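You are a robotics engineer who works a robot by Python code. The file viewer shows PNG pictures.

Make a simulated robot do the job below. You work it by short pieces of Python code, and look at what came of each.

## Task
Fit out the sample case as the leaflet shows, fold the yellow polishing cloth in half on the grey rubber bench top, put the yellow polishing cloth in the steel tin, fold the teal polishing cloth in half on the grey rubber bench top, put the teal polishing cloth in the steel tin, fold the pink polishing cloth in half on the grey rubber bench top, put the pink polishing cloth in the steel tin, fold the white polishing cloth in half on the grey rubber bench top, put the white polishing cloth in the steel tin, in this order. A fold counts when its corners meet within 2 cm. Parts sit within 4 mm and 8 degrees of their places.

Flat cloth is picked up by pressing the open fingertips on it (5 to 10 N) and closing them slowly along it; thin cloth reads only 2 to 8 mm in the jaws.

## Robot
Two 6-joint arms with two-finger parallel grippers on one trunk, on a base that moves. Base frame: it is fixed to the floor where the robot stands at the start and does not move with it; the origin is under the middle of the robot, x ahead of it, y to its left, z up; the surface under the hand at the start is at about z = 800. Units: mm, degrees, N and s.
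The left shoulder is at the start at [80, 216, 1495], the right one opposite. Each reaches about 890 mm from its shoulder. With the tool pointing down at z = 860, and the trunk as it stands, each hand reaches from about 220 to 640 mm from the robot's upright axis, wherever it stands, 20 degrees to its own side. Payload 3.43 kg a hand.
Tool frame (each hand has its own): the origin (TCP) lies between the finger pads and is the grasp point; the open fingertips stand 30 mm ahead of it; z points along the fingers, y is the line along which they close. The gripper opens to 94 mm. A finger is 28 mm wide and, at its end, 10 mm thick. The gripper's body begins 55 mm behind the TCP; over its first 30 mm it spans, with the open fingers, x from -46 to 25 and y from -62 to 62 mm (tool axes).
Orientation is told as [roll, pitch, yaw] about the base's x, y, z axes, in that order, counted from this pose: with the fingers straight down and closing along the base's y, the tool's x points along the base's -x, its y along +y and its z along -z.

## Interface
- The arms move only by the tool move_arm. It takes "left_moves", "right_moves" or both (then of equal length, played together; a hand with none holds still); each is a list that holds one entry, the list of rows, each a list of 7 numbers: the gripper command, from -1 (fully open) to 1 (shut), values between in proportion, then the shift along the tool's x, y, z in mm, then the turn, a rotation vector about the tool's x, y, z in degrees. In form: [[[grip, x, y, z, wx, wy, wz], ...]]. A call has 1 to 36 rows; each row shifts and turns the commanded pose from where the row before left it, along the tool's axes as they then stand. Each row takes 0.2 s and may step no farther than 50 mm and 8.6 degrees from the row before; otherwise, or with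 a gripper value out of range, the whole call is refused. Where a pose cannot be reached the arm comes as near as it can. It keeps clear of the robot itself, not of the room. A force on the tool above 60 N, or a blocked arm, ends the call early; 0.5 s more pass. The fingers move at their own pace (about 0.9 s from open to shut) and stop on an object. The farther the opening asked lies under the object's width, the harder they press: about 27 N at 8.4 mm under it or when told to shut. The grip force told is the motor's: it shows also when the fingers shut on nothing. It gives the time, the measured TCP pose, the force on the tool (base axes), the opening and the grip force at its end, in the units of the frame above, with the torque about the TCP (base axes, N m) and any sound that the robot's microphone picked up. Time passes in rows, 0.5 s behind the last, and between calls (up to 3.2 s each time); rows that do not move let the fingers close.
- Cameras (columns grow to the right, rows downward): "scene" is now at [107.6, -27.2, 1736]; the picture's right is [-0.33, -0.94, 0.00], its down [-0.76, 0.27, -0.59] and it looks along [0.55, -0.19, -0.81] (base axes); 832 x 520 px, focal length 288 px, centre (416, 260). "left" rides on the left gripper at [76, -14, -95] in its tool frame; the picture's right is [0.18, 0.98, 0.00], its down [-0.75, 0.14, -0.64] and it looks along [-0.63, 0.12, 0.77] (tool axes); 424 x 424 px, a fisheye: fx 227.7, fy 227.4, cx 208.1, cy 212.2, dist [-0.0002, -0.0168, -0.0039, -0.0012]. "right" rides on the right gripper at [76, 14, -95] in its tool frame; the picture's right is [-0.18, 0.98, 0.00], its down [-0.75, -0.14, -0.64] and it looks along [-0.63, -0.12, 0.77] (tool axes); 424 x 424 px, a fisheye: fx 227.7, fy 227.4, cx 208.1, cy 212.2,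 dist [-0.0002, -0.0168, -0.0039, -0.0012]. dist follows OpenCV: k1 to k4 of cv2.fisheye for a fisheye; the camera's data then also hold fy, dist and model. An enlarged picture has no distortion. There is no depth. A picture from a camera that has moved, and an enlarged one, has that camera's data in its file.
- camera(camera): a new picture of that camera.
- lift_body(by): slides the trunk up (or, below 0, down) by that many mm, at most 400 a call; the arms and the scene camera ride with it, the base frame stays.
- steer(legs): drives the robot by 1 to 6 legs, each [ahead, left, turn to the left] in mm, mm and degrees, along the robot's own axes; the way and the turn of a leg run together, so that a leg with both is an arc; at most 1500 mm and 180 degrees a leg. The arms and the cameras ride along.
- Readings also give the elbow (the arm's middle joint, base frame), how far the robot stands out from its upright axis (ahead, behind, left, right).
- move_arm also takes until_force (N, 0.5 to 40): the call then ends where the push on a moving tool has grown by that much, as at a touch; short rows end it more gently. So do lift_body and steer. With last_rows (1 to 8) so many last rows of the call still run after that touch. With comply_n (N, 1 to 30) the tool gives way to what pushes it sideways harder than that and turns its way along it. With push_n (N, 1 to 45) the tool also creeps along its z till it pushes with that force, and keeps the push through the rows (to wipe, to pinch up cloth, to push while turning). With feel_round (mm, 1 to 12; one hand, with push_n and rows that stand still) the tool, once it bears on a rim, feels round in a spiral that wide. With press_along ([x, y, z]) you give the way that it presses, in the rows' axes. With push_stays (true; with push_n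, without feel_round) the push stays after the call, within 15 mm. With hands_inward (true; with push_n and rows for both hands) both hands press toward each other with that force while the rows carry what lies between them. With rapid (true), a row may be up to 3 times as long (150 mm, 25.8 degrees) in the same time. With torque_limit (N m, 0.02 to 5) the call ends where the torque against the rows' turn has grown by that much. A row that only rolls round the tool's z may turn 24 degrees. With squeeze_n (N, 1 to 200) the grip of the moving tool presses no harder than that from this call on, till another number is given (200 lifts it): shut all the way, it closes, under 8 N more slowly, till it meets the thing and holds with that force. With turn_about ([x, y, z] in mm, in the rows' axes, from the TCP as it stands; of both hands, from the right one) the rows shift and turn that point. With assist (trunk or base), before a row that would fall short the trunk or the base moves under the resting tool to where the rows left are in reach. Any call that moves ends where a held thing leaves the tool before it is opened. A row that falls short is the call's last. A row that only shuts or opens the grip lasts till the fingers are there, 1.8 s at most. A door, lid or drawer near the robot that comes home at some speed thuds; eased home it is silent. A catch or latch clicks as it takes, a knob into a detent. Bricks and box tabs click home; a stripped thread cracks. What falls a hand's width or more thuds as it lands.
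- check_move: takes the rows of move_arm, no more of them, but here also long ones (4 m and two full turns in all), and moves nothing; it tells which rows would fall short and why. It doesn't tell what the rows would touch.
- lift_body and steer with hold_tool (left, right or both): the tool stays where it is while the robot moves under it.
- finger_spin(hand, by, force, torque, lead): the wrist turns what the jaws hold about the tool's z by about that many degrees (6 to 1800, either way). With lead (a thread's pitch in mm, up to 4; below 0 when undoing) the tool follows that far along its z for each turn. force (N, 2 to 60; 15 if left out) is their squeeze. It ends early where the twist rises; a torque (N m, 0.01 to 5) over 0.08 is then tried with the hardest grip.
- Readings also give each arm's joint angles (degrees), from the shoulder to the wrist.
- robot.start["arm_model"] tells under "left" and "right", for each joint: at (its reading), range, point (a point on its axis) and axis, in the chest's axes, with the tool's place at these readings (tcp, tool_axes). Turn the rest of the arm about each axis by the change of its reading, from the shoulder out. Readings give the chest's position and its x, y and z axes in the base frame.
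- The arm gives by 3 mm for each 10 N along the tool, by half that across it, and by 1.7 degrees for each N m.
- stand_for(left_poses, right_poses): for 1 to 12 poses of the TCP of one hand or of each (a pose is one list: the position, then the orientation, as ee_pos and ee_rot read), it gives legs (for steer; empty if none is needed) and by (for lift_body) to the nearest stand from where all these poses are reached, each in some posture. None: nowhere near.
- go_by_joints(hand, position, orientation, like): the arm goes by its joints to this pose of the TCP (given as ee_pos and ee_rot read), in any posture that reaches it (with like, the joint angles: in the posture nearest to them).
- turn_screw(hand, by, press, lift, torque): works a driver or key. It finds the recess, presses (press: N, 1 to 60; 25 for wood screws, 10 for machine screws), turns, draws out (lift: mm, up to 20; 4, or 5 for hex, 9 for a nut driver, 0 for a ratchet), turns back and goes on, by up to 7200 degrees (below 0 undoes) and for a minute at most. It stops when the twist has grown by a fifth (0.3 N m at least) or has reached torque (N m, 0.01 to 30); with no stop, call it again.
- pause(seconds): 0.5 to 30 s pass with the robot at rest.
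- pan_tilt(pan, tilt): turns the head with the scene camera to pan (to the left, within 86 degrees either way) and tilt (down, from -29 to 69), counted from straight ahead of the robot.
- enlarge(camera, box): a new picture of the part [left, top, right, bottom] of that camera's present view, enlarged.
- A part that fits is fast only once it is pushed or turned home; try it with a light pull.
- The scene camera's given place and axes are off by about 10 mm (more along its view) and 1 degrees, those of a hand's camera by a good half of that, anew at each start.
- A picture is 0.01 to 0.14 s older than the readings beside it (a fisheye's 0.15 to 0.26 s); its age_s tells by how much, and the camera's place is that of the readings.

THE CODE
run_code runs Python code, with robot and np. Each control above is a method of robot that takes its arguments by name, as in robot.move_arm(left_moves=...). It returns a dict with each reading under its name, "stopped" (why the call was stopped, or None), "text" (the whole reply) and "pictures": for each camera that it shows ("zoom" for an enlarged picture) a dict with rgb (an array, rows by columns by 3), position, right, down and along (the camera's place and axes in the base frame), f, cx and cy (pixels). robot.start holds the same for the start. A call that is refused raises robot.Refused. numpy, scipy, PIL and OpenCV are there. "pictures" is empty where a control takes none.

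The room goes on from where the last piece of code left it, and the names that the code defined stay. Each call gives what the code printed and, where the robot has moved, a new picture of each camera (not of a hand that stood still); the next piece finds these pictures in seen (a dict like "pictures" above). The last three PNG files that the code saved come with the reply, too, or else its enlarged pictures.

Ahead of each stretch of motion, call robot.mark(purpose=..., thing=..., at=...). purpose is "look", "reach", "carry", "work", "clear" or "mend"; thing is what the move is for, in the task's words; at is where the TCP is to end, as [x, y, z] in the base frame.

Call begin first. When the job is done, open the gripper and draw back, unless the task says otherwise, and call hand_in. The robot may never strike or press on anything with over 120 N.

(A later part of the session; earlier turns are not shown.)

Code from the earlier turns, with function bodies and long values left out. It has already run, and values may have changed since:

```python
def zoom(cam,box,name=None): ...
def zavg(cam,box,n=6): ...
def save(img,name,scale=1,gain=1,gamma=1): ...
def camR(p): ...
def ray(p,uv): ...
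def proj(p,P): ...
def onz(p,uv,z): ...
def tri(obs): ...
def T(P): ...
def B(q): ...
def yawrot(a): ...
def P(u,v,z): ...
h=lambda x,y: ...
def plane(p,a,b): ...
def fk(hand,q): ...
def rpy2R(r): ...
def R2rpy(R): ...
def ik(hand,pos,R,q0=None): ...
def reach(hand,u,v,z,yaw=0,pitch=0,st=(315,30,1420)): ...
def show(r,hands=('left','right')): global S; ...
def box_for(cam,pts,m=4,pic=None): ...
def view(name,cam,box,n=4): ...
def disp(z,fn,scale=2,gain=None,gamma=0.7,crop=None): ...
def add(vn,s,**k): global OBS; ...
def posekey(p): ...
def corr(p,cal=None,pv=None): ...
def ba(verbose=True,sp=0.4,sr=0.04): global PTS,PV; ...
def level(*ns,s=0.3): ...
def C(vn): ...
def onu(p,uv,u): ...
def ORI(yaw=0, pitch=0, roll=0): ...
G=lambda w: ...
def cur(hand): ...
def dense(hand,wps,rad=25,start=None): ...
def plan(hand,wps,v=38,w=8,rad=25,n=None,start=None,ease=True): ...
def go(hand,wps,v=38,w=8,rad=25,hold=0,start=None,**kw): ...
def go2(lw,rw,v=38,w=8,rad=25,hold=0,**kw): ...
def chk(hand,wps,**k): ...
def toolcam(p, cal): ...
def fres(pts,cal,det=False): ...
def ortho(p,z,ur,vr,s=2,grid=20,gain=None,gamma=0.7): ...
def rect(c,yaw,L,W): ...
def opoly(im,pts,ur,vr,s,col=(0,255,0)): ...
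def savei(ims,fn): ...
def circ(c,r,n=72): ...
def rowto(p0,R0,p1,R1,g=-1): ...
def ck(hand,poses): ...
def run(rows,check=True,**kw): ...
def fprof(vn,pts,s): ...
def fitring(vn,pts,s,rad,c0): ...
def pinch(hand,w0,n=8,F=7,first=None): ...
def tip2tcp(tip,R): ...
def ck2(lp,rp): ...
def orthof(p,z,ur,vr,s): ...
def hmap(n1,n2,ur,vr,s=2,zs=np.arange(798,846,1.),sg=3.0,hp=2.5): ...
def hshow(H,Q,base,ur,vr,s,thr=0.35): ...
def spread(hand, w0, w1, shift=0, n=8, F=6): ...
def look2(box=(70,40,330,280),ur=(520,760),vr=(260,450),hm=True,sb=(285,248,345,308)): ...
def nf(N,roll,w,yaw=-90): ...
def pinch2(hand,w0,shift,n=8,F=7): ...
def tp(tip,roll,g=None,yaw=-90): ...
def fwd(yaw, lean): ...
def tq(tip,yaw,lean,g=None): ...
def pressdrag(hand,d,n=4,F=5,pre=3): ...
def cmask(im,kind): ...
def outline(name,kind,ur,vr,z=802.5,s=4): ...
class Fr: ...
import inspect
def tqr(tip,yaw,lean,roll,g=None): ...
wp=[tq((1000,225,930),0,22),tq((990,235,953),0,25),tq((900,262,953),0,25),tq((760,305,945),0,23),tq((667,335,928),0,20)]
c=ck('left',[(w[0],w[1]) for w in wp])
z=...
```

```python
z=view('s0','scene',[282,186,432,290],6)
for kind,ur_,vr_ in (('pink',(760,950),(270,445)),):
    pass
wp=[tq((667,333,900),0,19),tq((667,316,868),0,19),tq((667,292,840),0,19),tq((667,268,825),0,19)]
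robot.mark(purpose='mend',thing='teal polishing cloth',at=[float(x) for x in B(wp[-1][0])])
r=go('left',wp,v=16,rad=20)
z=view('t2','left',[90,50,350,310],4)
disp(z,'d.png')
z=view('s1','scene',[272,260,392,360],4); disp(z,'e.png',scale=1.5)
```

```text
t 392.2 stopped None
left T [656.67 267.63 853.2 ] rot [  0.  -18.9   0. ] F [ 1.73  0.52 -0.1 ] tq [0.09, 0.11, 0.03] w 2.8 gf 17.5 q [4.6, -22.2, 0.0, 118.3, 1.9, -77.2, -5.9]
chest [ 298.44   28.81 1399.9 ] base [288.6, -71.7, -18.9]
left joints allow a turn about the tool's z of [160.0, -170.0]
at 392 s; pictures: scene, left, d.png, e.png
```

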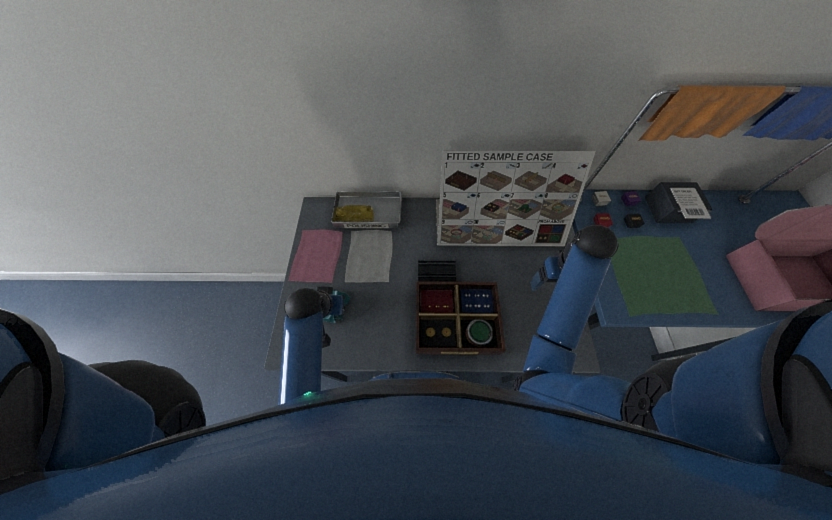

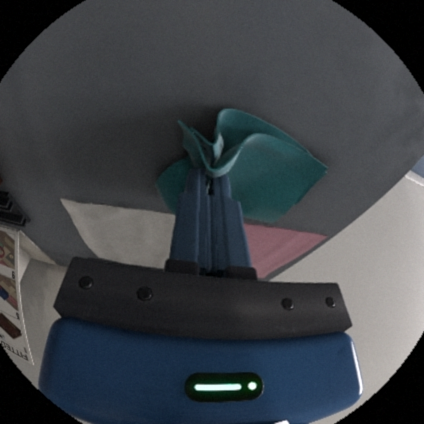

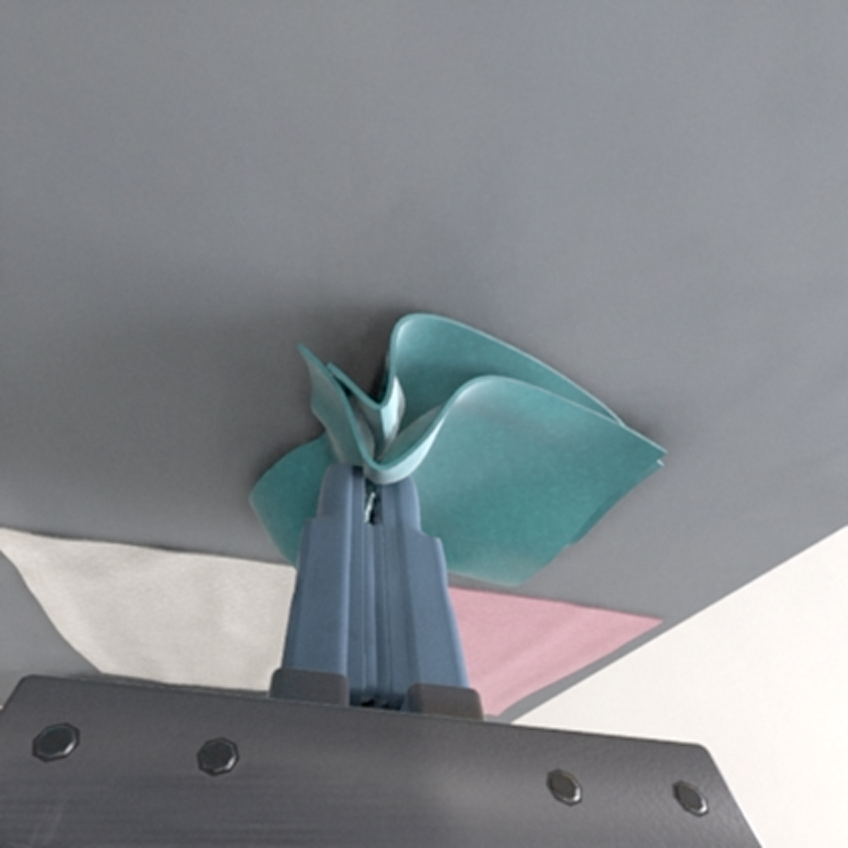

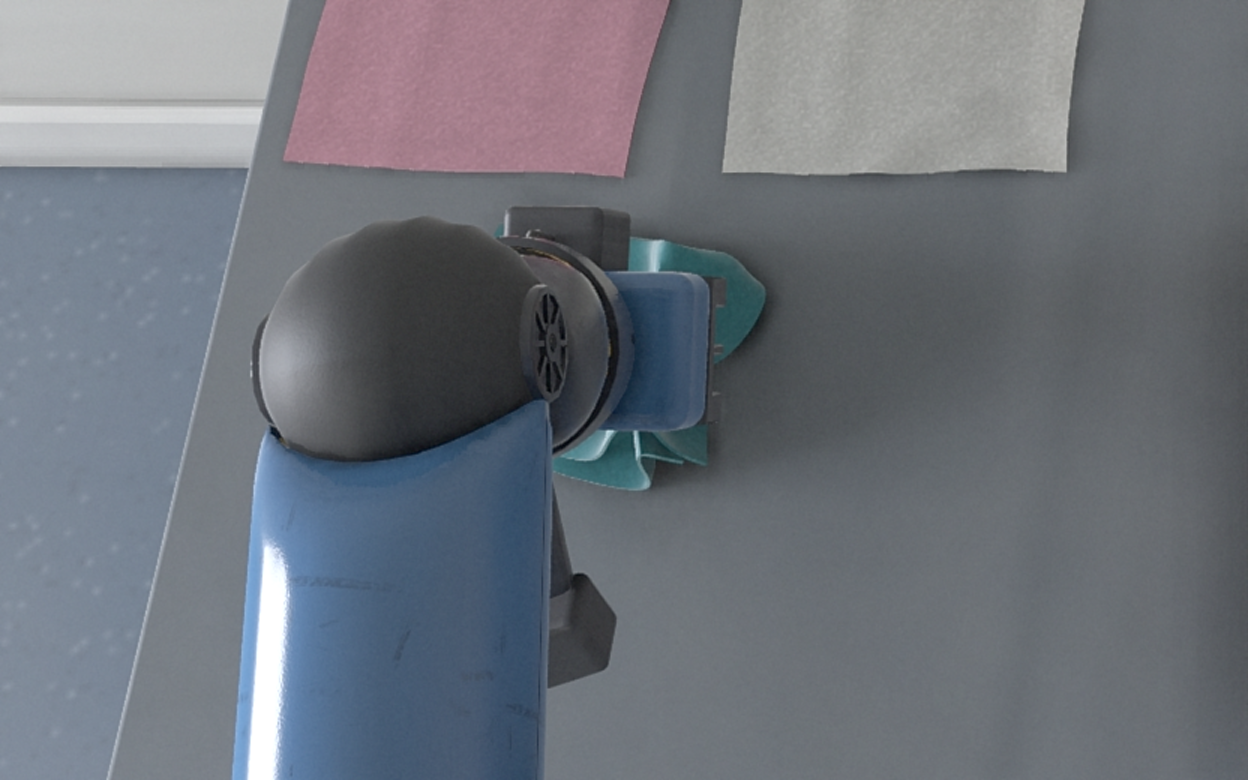

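```python
wp=[tq((667,262,826),0,19),tq((667,252,828),0,19,G(26)),tq((667,240,832),0,18,G(50)),tq((665,245,862),0,12,G(50))]
robot.mark(purpose='clear',thing='teal polishing cloth',at=[float(x) for x in B(wp[-1][0])])
r=go('left',wp,v=7,rad=5,hold=2)
z=view('t2','left',[90,30,370,310],4)
disp(z,'d.png')
z=view('s1','scene',[272,260,392,360],4); disp(z,'e.png',scale=1.5)
savei([ortho(C('t2'),805,(580,760),(200,400),4)],'o.png')
```

```text
t 394.8 stopped None
left T [659.64 244.56 891.8 ] rot [  0.1 -11.9   0.1] F [ 2.09 -1.37 -2.9 ] tq [0.18, 0.13, 0.19] w 49.7 gf 0.1 q [-1.5, -17.3, 0.0, 122.9, -0.2, -93.7, 0.5]
chest [ 298.57   28.75 1399.9 ] base [288.6, -71.7, -18.9]
left_mean force [1.64, -1.81, -2.5]
right_mean force [-1.41, -1.96, -0.33]
left joints allow a turn about the tool's z of [170.0, -170.0]
at 395 s; pictures: scene, left, d.png, e.png, o.png
```

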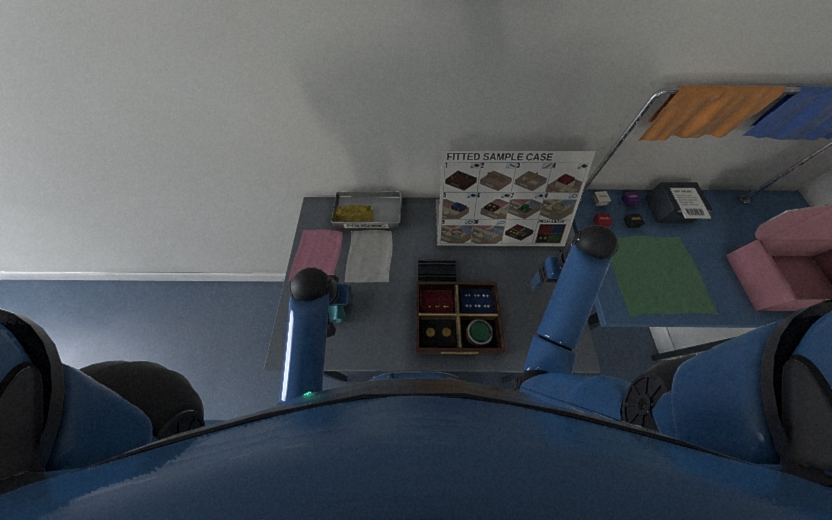

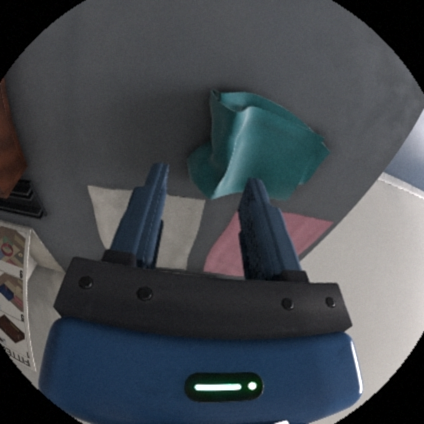

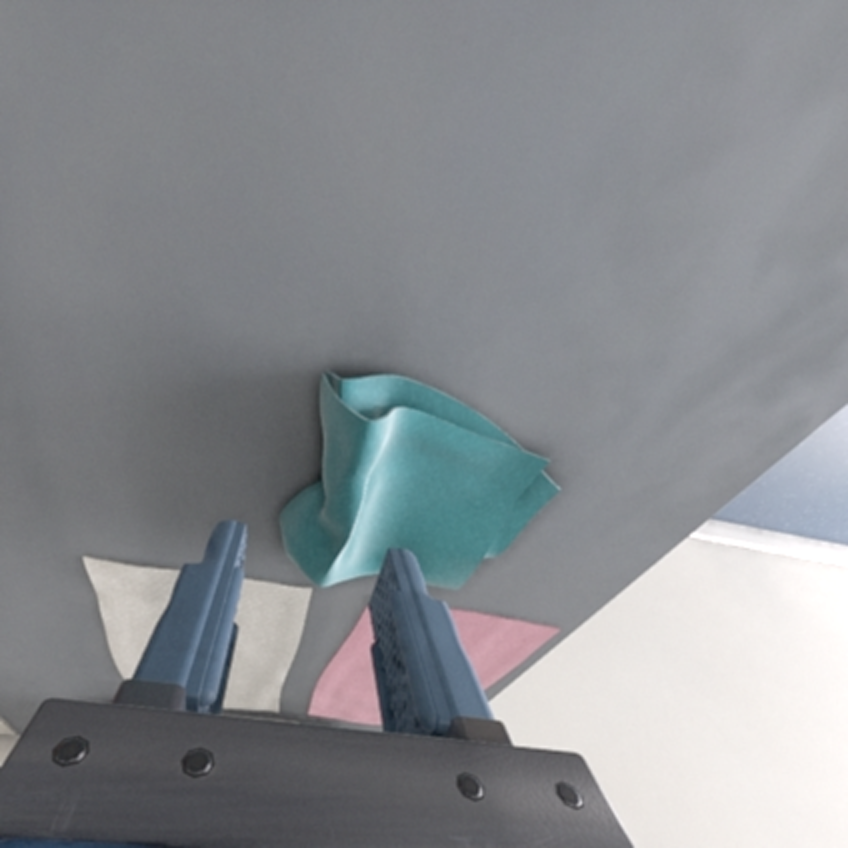

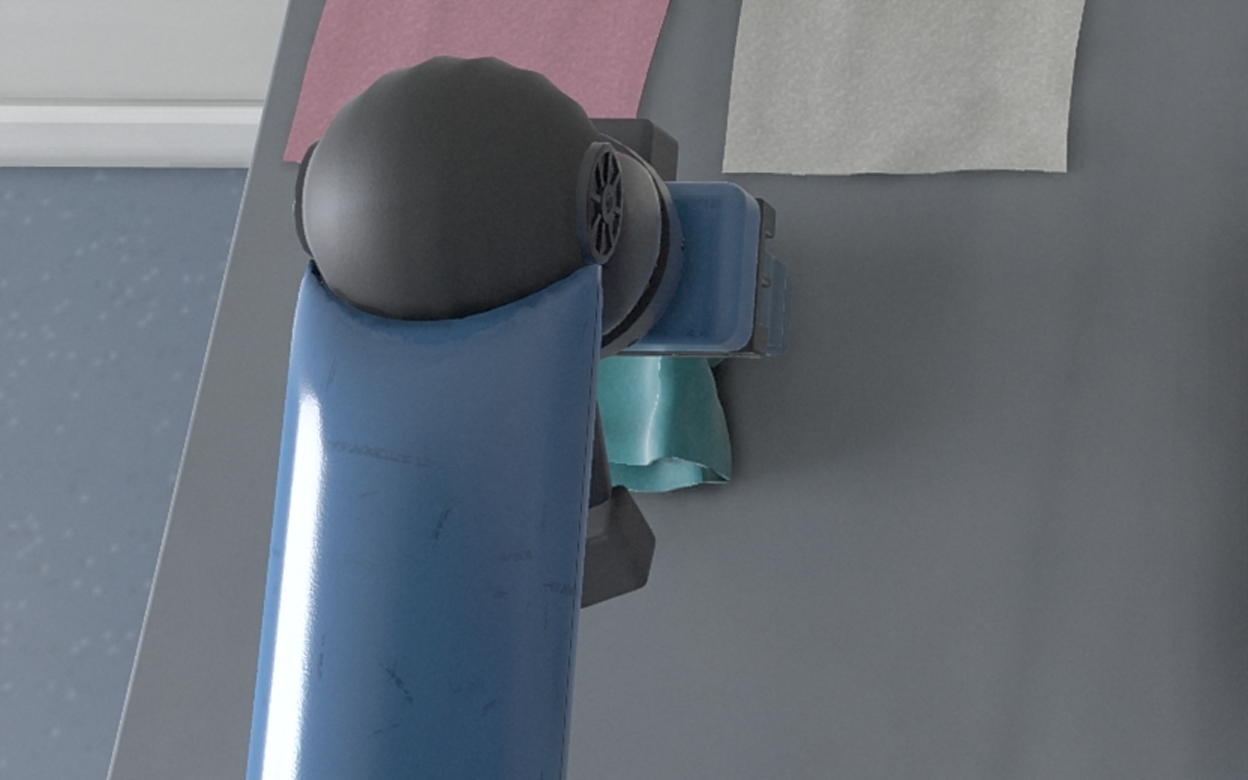

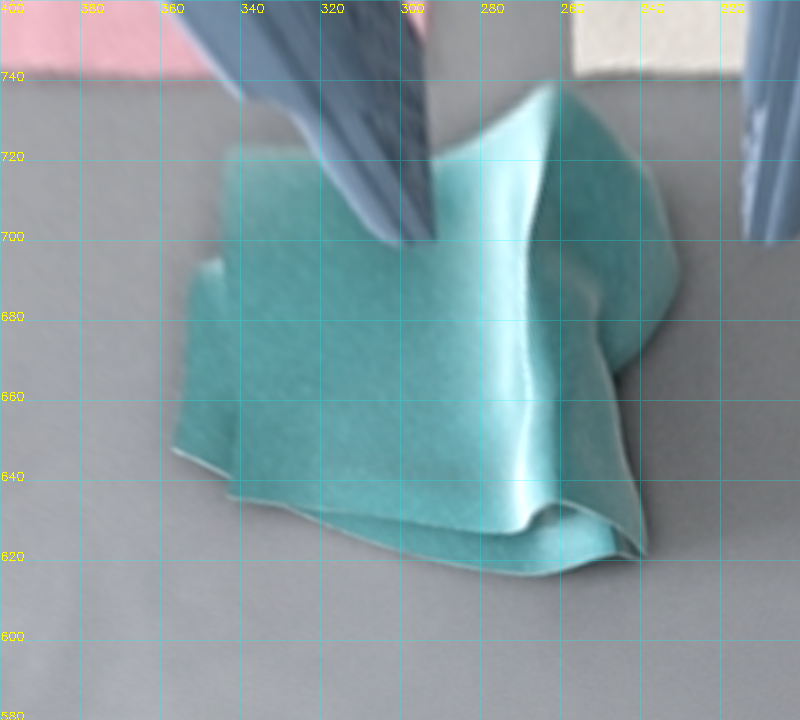

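```python
z=view('t2','left',[175,70,345,215],6)
disp(z,'d.png',scale=2.6,gamma=0.9)
z=view('s1','scene',[315,295,365,330],6); disp(z,'e.png',scale=1.5,gamma=0.9)
```

```text
at 395 s; pictures: d.png, e.png
```

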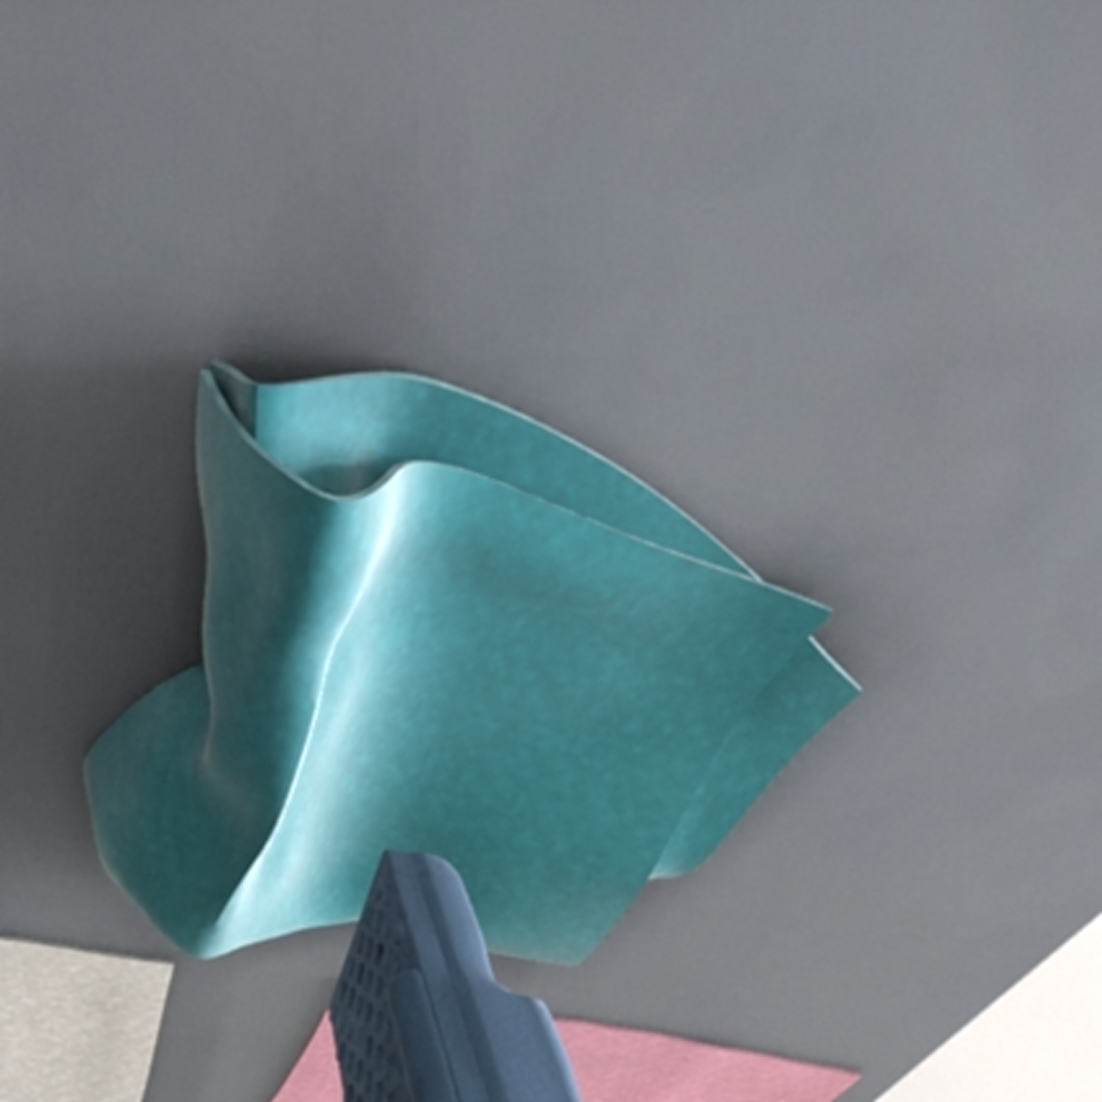

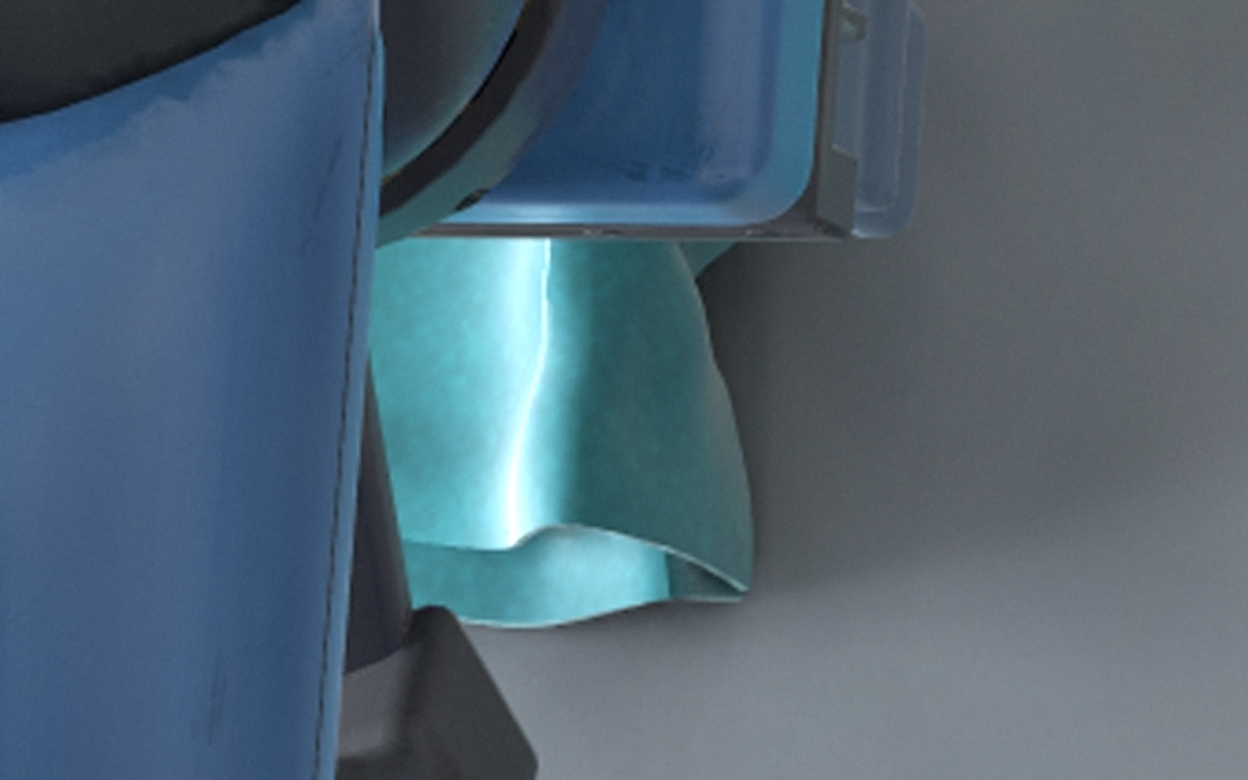

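```python
z=view('ta','left',[150,50,370,240],6)
wp=[tq((640,266,846),0,4,G(42)),tq((637,268,834),0,1,G(42))]
print(ck('left',[(w[0],w[1]) for w in wp]))
robot.mark(purpose='mend',thing='teal polishing cloth',at=[float(x) for x in B(wp[-1][0])])
r=go('left',wp,v=16,rad=8)
z=view('tb','left',[110,90,370,290],6)
disp(z,'d.png',scale=2.4,gamma=0.9)
H=hmap('ta','tb',(600,740),(215,370),s=3)
print(type(H), [getattr(h,'shape',None) for h in H])
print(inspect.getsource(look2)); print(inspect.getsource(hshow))
```

```text
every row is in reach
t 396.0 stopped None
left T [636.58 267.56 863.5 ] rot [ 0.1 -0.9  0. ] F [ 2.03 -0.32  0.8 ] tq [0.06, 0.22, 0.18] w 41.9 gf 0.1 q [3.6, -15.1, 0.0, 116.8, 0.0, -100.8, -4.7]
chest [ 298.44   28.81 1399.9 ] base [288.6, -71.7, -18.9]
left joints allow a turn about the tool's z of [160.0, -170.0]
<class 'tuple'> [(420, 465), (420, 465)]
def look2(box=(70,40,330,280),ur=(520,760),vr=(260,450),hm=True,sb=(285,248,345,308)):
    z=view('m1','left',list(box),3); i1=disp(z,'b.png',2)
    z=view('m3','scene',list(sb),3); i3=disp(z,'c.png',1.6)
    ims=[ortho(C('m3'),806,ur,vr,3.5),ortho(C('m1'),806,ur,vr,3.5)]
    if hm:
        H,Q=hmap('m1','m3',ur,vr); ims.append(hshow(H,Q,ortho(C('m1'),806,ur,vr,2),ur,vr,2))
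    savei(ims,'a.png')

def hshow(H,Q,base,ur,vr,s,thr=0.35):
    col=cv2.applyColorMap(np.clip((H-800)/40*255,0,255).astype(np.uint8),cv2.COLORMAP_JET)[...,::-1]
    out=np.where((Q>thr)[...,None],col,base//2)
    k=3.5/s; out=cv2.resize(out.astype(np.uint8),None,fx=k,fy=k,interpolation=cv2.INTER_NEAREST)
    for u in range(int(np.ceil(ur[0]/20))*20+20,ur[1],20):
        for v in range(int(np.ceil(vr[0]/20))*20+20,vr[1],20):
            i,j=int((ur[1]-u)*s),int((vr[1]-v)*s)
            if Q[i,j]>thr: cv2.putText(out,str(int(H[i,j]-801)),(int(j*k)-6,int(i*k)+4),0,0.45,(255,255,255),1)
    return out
at 396 s; pictures: scene, left, d.png
```

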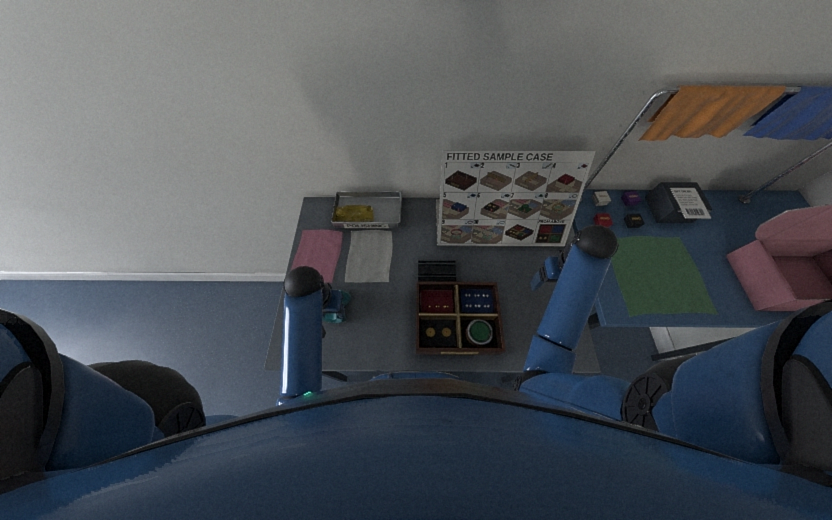

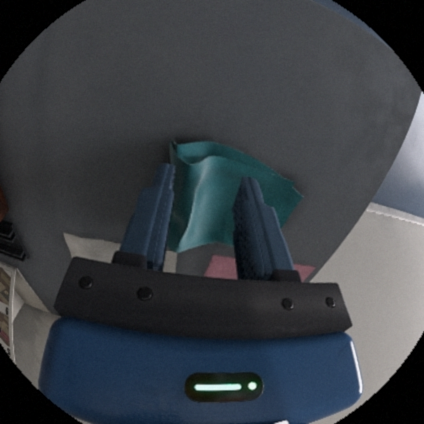

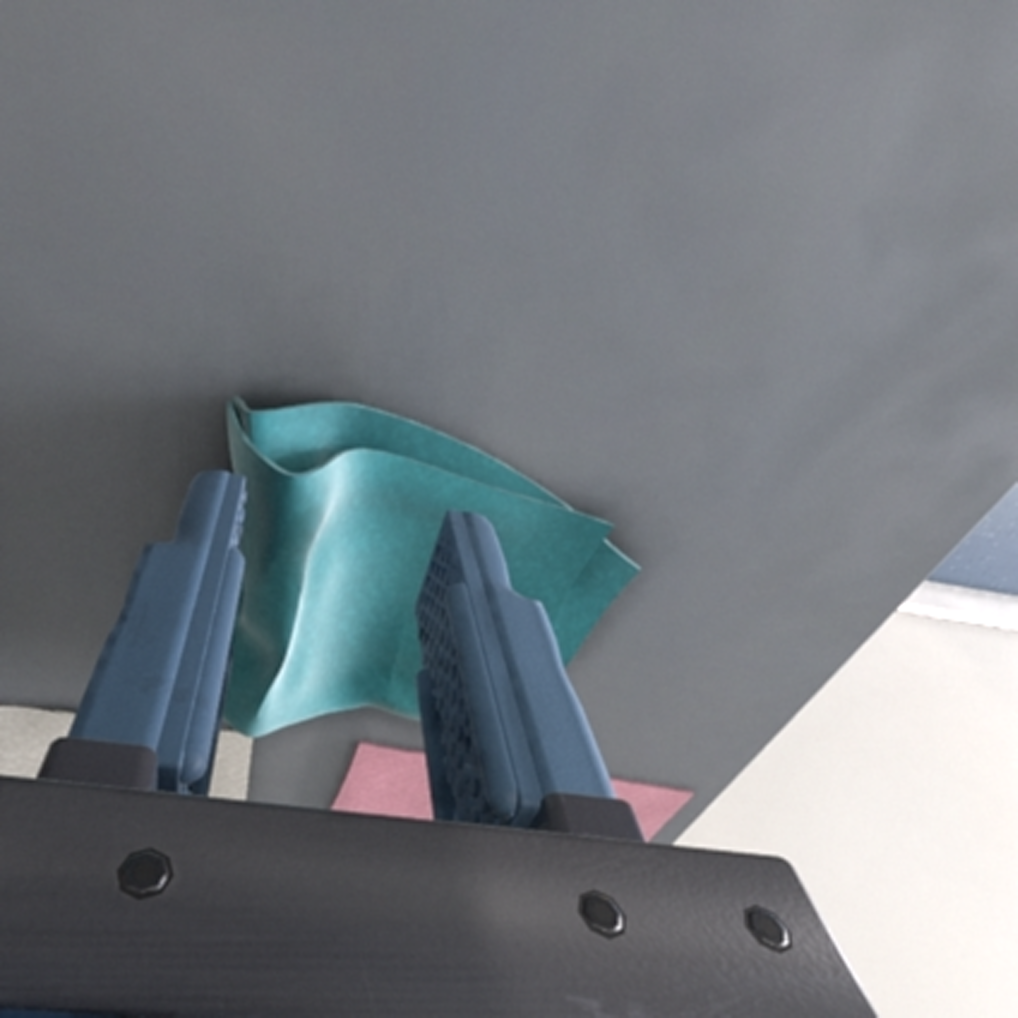

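```python
ur=(600,740); vr=(215,375)
H,Q=hmap('ta','tb',ur,vr,s=2)
savei([hshow(H,Q,ortho(C('ta'),806,ur,vr,2),ur,vr,2), ortho(C('tb'),806,ur,vr,3.5), ortho(C('ta'),806,ur,vr,3.5)],'o.png')
# triangulate landmarks; t2 (x2.6) and tb (x2.4) pixel picks
L={'top-V':((205,370),(229,403)),'bot-V':((216,361),(238,396)),'top+V':((832,608),(613,524)),'bot+V':((861,688),(640,568)),'apexfree':((350,498),(298,473)),'apexcrease':((207,957),(247,735))}
for k,(a,b) in L.items():
    o=tri([(C('t2'),(a[0]/2.6,a[1]/2.6)),(C('tb'),(b[0]/2.4,b[1]/2.4))]); print(k,T(o[0]) if isinstance(o,tuple) else T(o), o[1] if isinstance(o,tuple) else '')
```

```text
top-V [622.23 238.61 802.14] [0.003610604359793561, 0.00361060435976417]
bot-V [622.81 240.16 796.23] [0.15749282235164683, 0.15749282235155806]
top+V [635.89 343.5  803.75] [0.06329494120972341, 0.0632949412098241]
bot+V [648.05 357.51 803.87] [0.1630531658917934, 0.16305316589176486]
apexfree [620.22 256.7  834.72] [0.3096705228101236, 0.3096705228101036]
apexcrease [695.19 254.59 843.19] [0.7633153642402943, 0.763315364240234]
at 396 s; pictures: o.png
```

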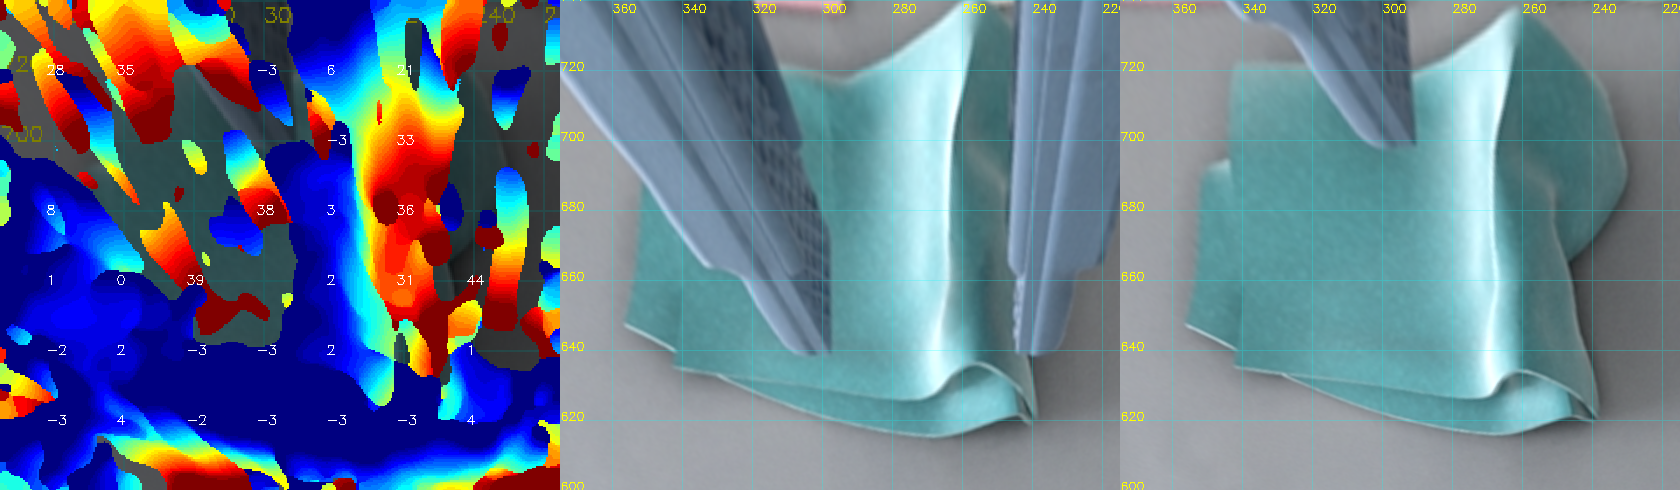

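```python
wp=[tq((650,276,836),0,3,G(70)),tq((655,277,828),0,3,G(70)),tq((655,304,828),0,3,G(70))]
print(ck('left',[(w[0],w[1]) for w in wp]))
r=go('left',wp,v=8,rad=4)
z=view('tb','left',[80,90,340,290],6)
disp(z,'d.png',scale=2.4,gamma=0.9)
z=view('s1','scene',[305,280,365,330],6); disp(z,'e.png',scale=1.3,gamma=0.9)
```

```text
every row is in reach
t 397.9 stopped None
left T [652.9  304.89 857.9 ] rot [-0.5 -3.   0. ] F [ 3.36  1.01 -0.4 ] tq [-0.09, 0.17, -0.14] w 69.9 gf 0.1 q [11.6, -12.8, 0.0, 113.8, 1.1, -98.2, -12.6]
chest [ 298.54   28.85 1399.9 ] base [288.6, -71.7, -18.9]
left joints allow a turn about the tool's z of [160.0, -180.0]
at 398 s; pictures: scene, left, d.png, e.png
```

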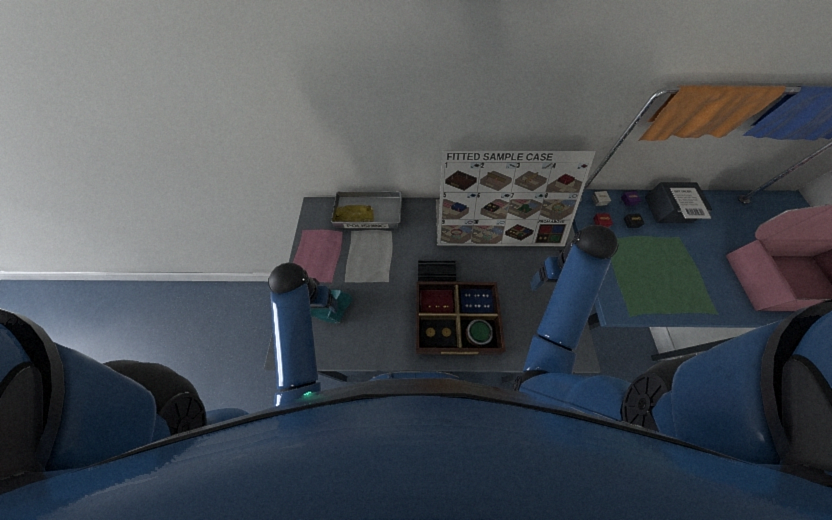

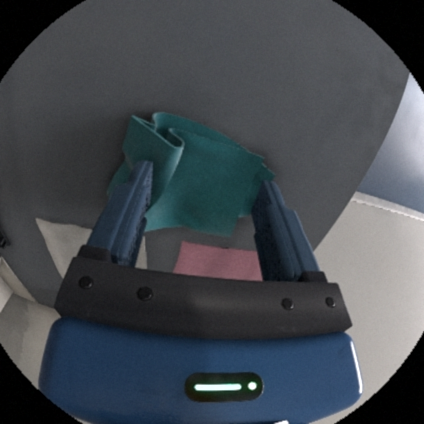

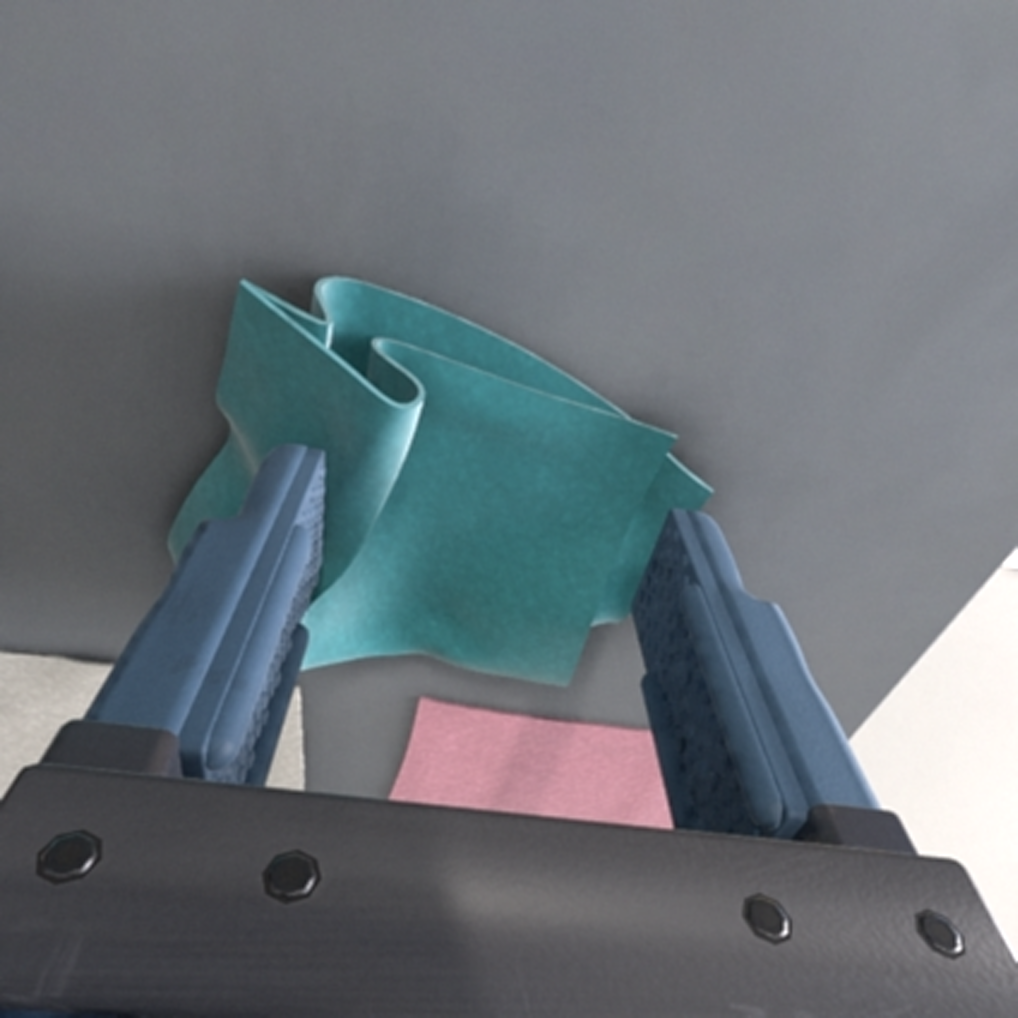

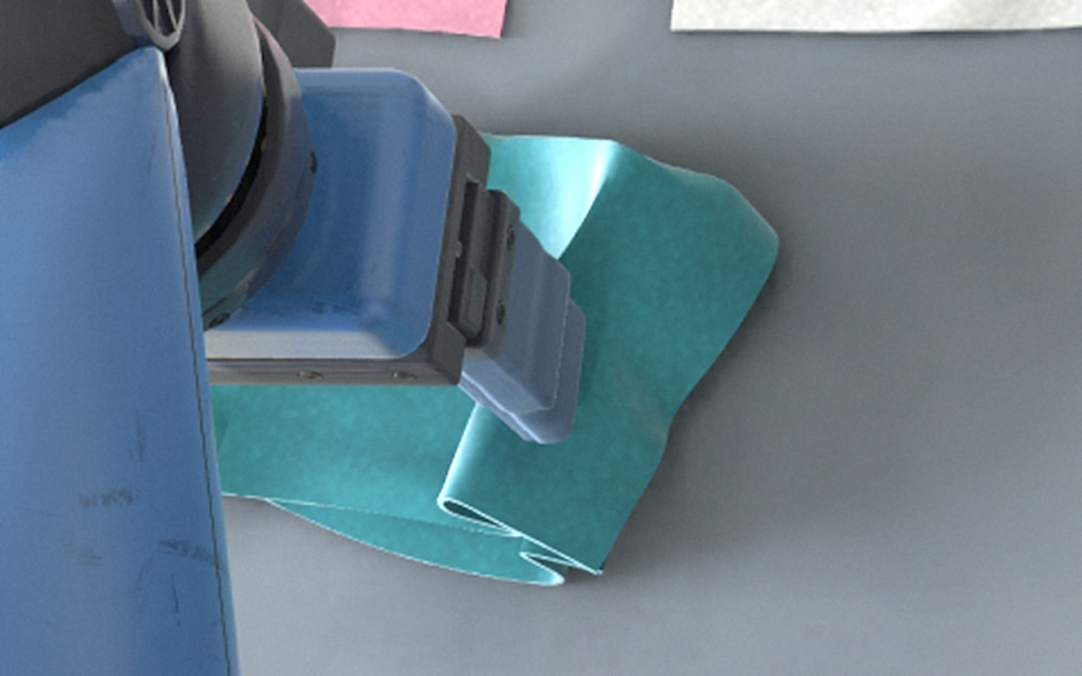

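```python
def corner_report(name,pts,sc,z=804):
    for k,a in pts.items(): print(k,T(onz(C(name),(a[0]/sc,a[1]/sc),z)))
o=tri([(C('tb'),(243/2.4,281/2.4)),(C('s1'),(601/1.3,573/1.3))]); print(T(o[0]),o[1])
wp=[tq((655,302,823),0,3,G(70)),tq((655,288,816),0,3,G(70))]
r=go('left',wp,v=5,rad=3)
z=view('tb','left',[80,90,340,290],6)
disp(z,'d.png',scale=2.4,gamma=0.9)
z=view('s1','scene',[305,280,365,330],6); disp(z,'e.png',scale=1.3,gamma=0.9)
```

```text
[615.76 251.56 816.31] [0.17089008377269974, 0.1708900837724224]
t 399.4 stopped None
left T [653.73 288.27 845.7 ] rot [ 0.1 -2.9  0. ] F [1.39 1.15 0.6 ] tq [-0.02, 0.24, -0.01] w 69.9 gf 0.2 q [7.7, -13.3, 0.0, 112.1, 0.3, -95.8, -8.8]
chest [ 298.48   28.72 1399.9 ] base [288.6, -71.7, -18.9]
left joints allow a turn about the tool's z of [160.0, -180.0]
at 399 s; pictures: scene, left, d.png, e.png
```

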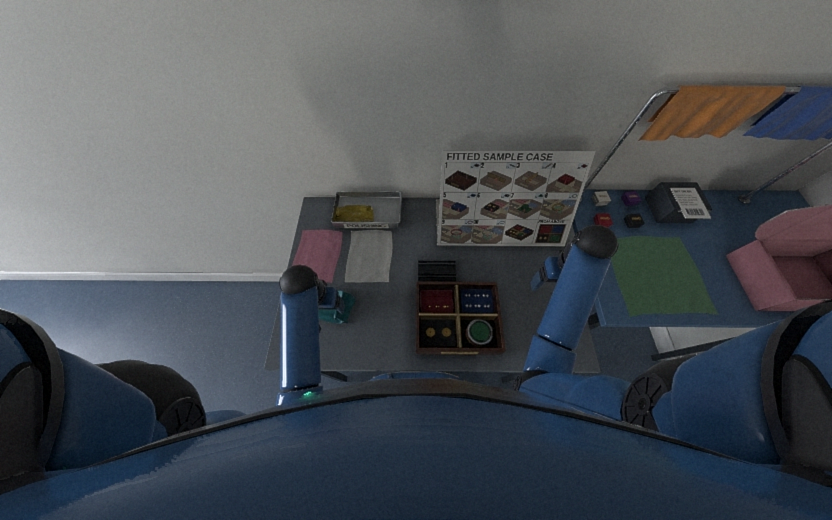

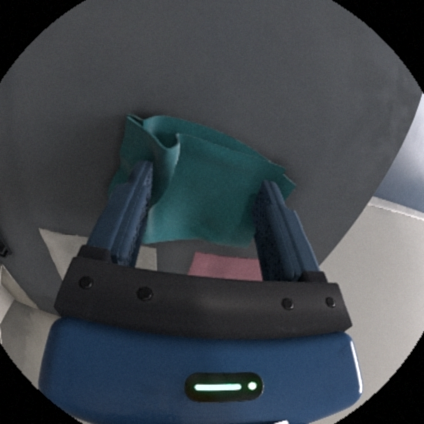

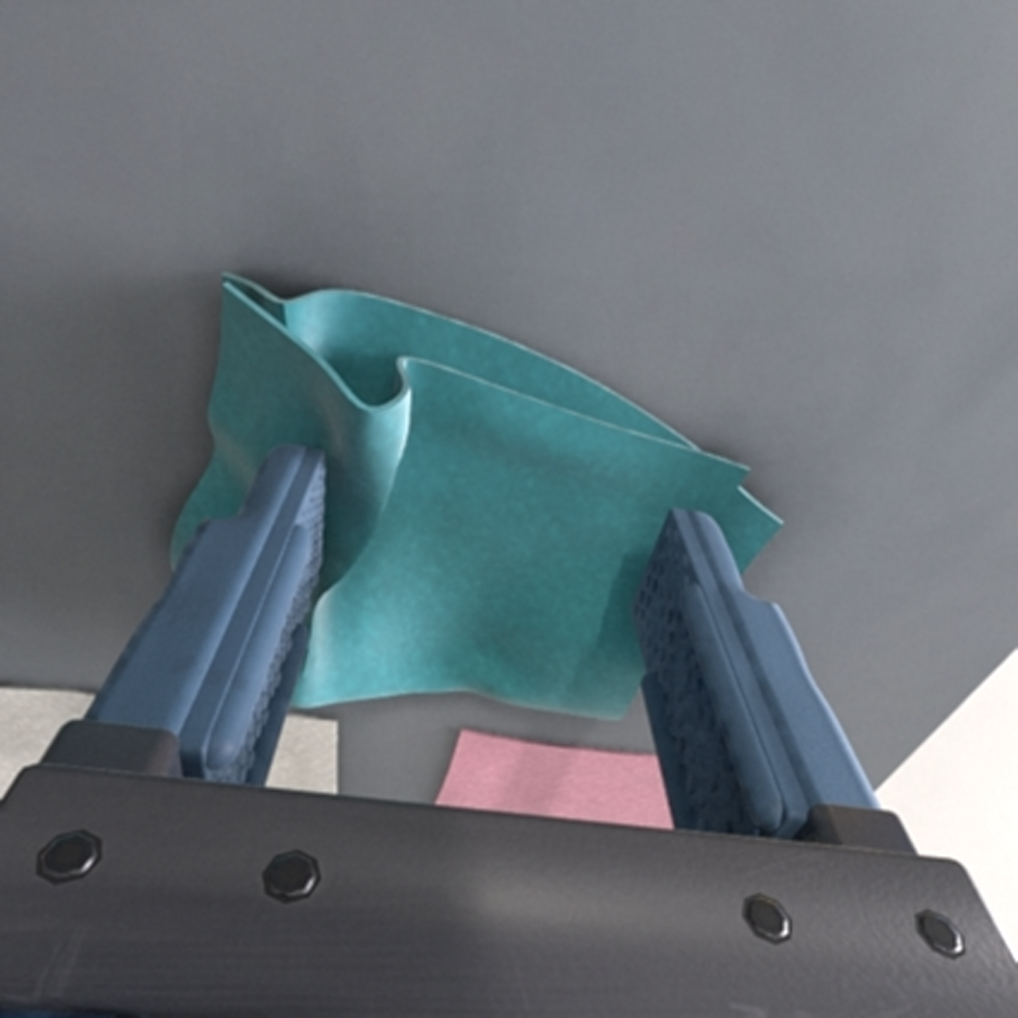

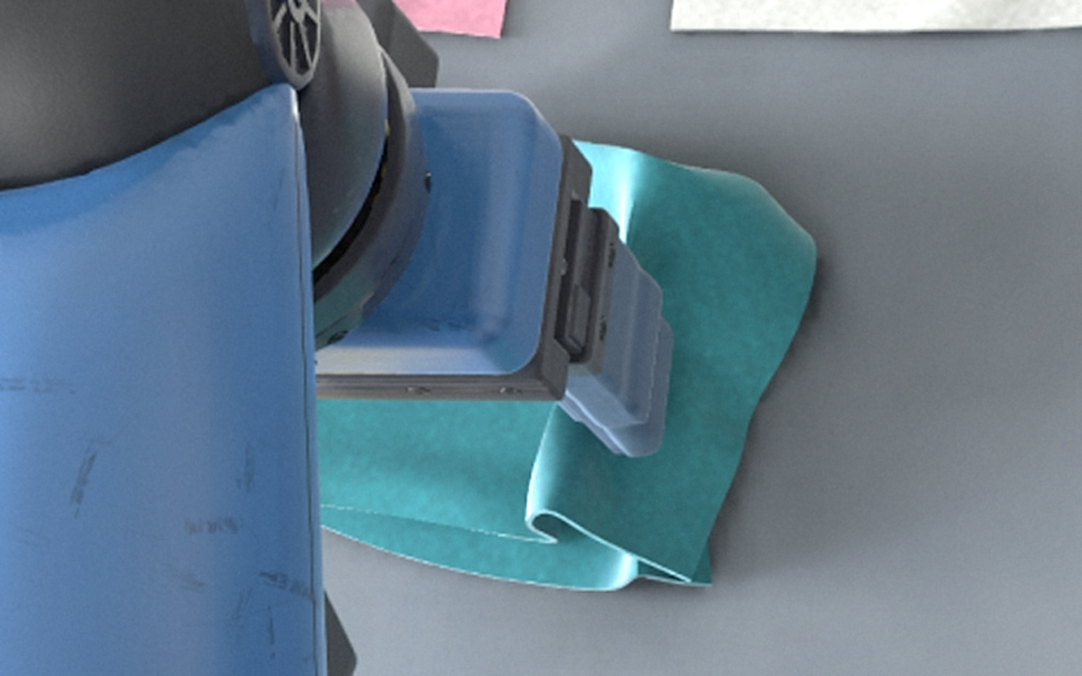

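```python
wp=[tq((655,283,812),0,2,G(70)),tq((655,276,808),0,1,G(70))]
r=go('left',wp,v=5,rad=3)
z=view('tb','left',[80,90,340,290],6)
disp(z,'d.png',scale=2.4,gamma=0.9)
z=view('s1','scene',[305,280,365,330],6); disp(z,'e.png',scale=1.3,gamma=0.9)
ur=(590,740); vr=(190,375)
savei([ortho(C('tb'),804,ur,vr,4),ortho(C('s1'),804,ur,vr,4)],'o.png')
```

```text
t 400.7 stopped None
left T [654.46 275.45 839.1 ] rot [ 0.1 -1.2  0. ] F [0.43 0.58 1.1 ] tq [-0.03, 0.0, 0.2] w 69.9 gf 0.1 q [4.9, -12.5, 0.0, 110.2, 0.0, -96.5, -6.0]
chest [ 298.38   28.68 1399.9 ] base [288.6, -71.7, -18.9]
left joints allow a turn about the tool's z of [160.0, -170.0]
at 401 s; pictures: scene, left, d.png, e.png, o.png
```

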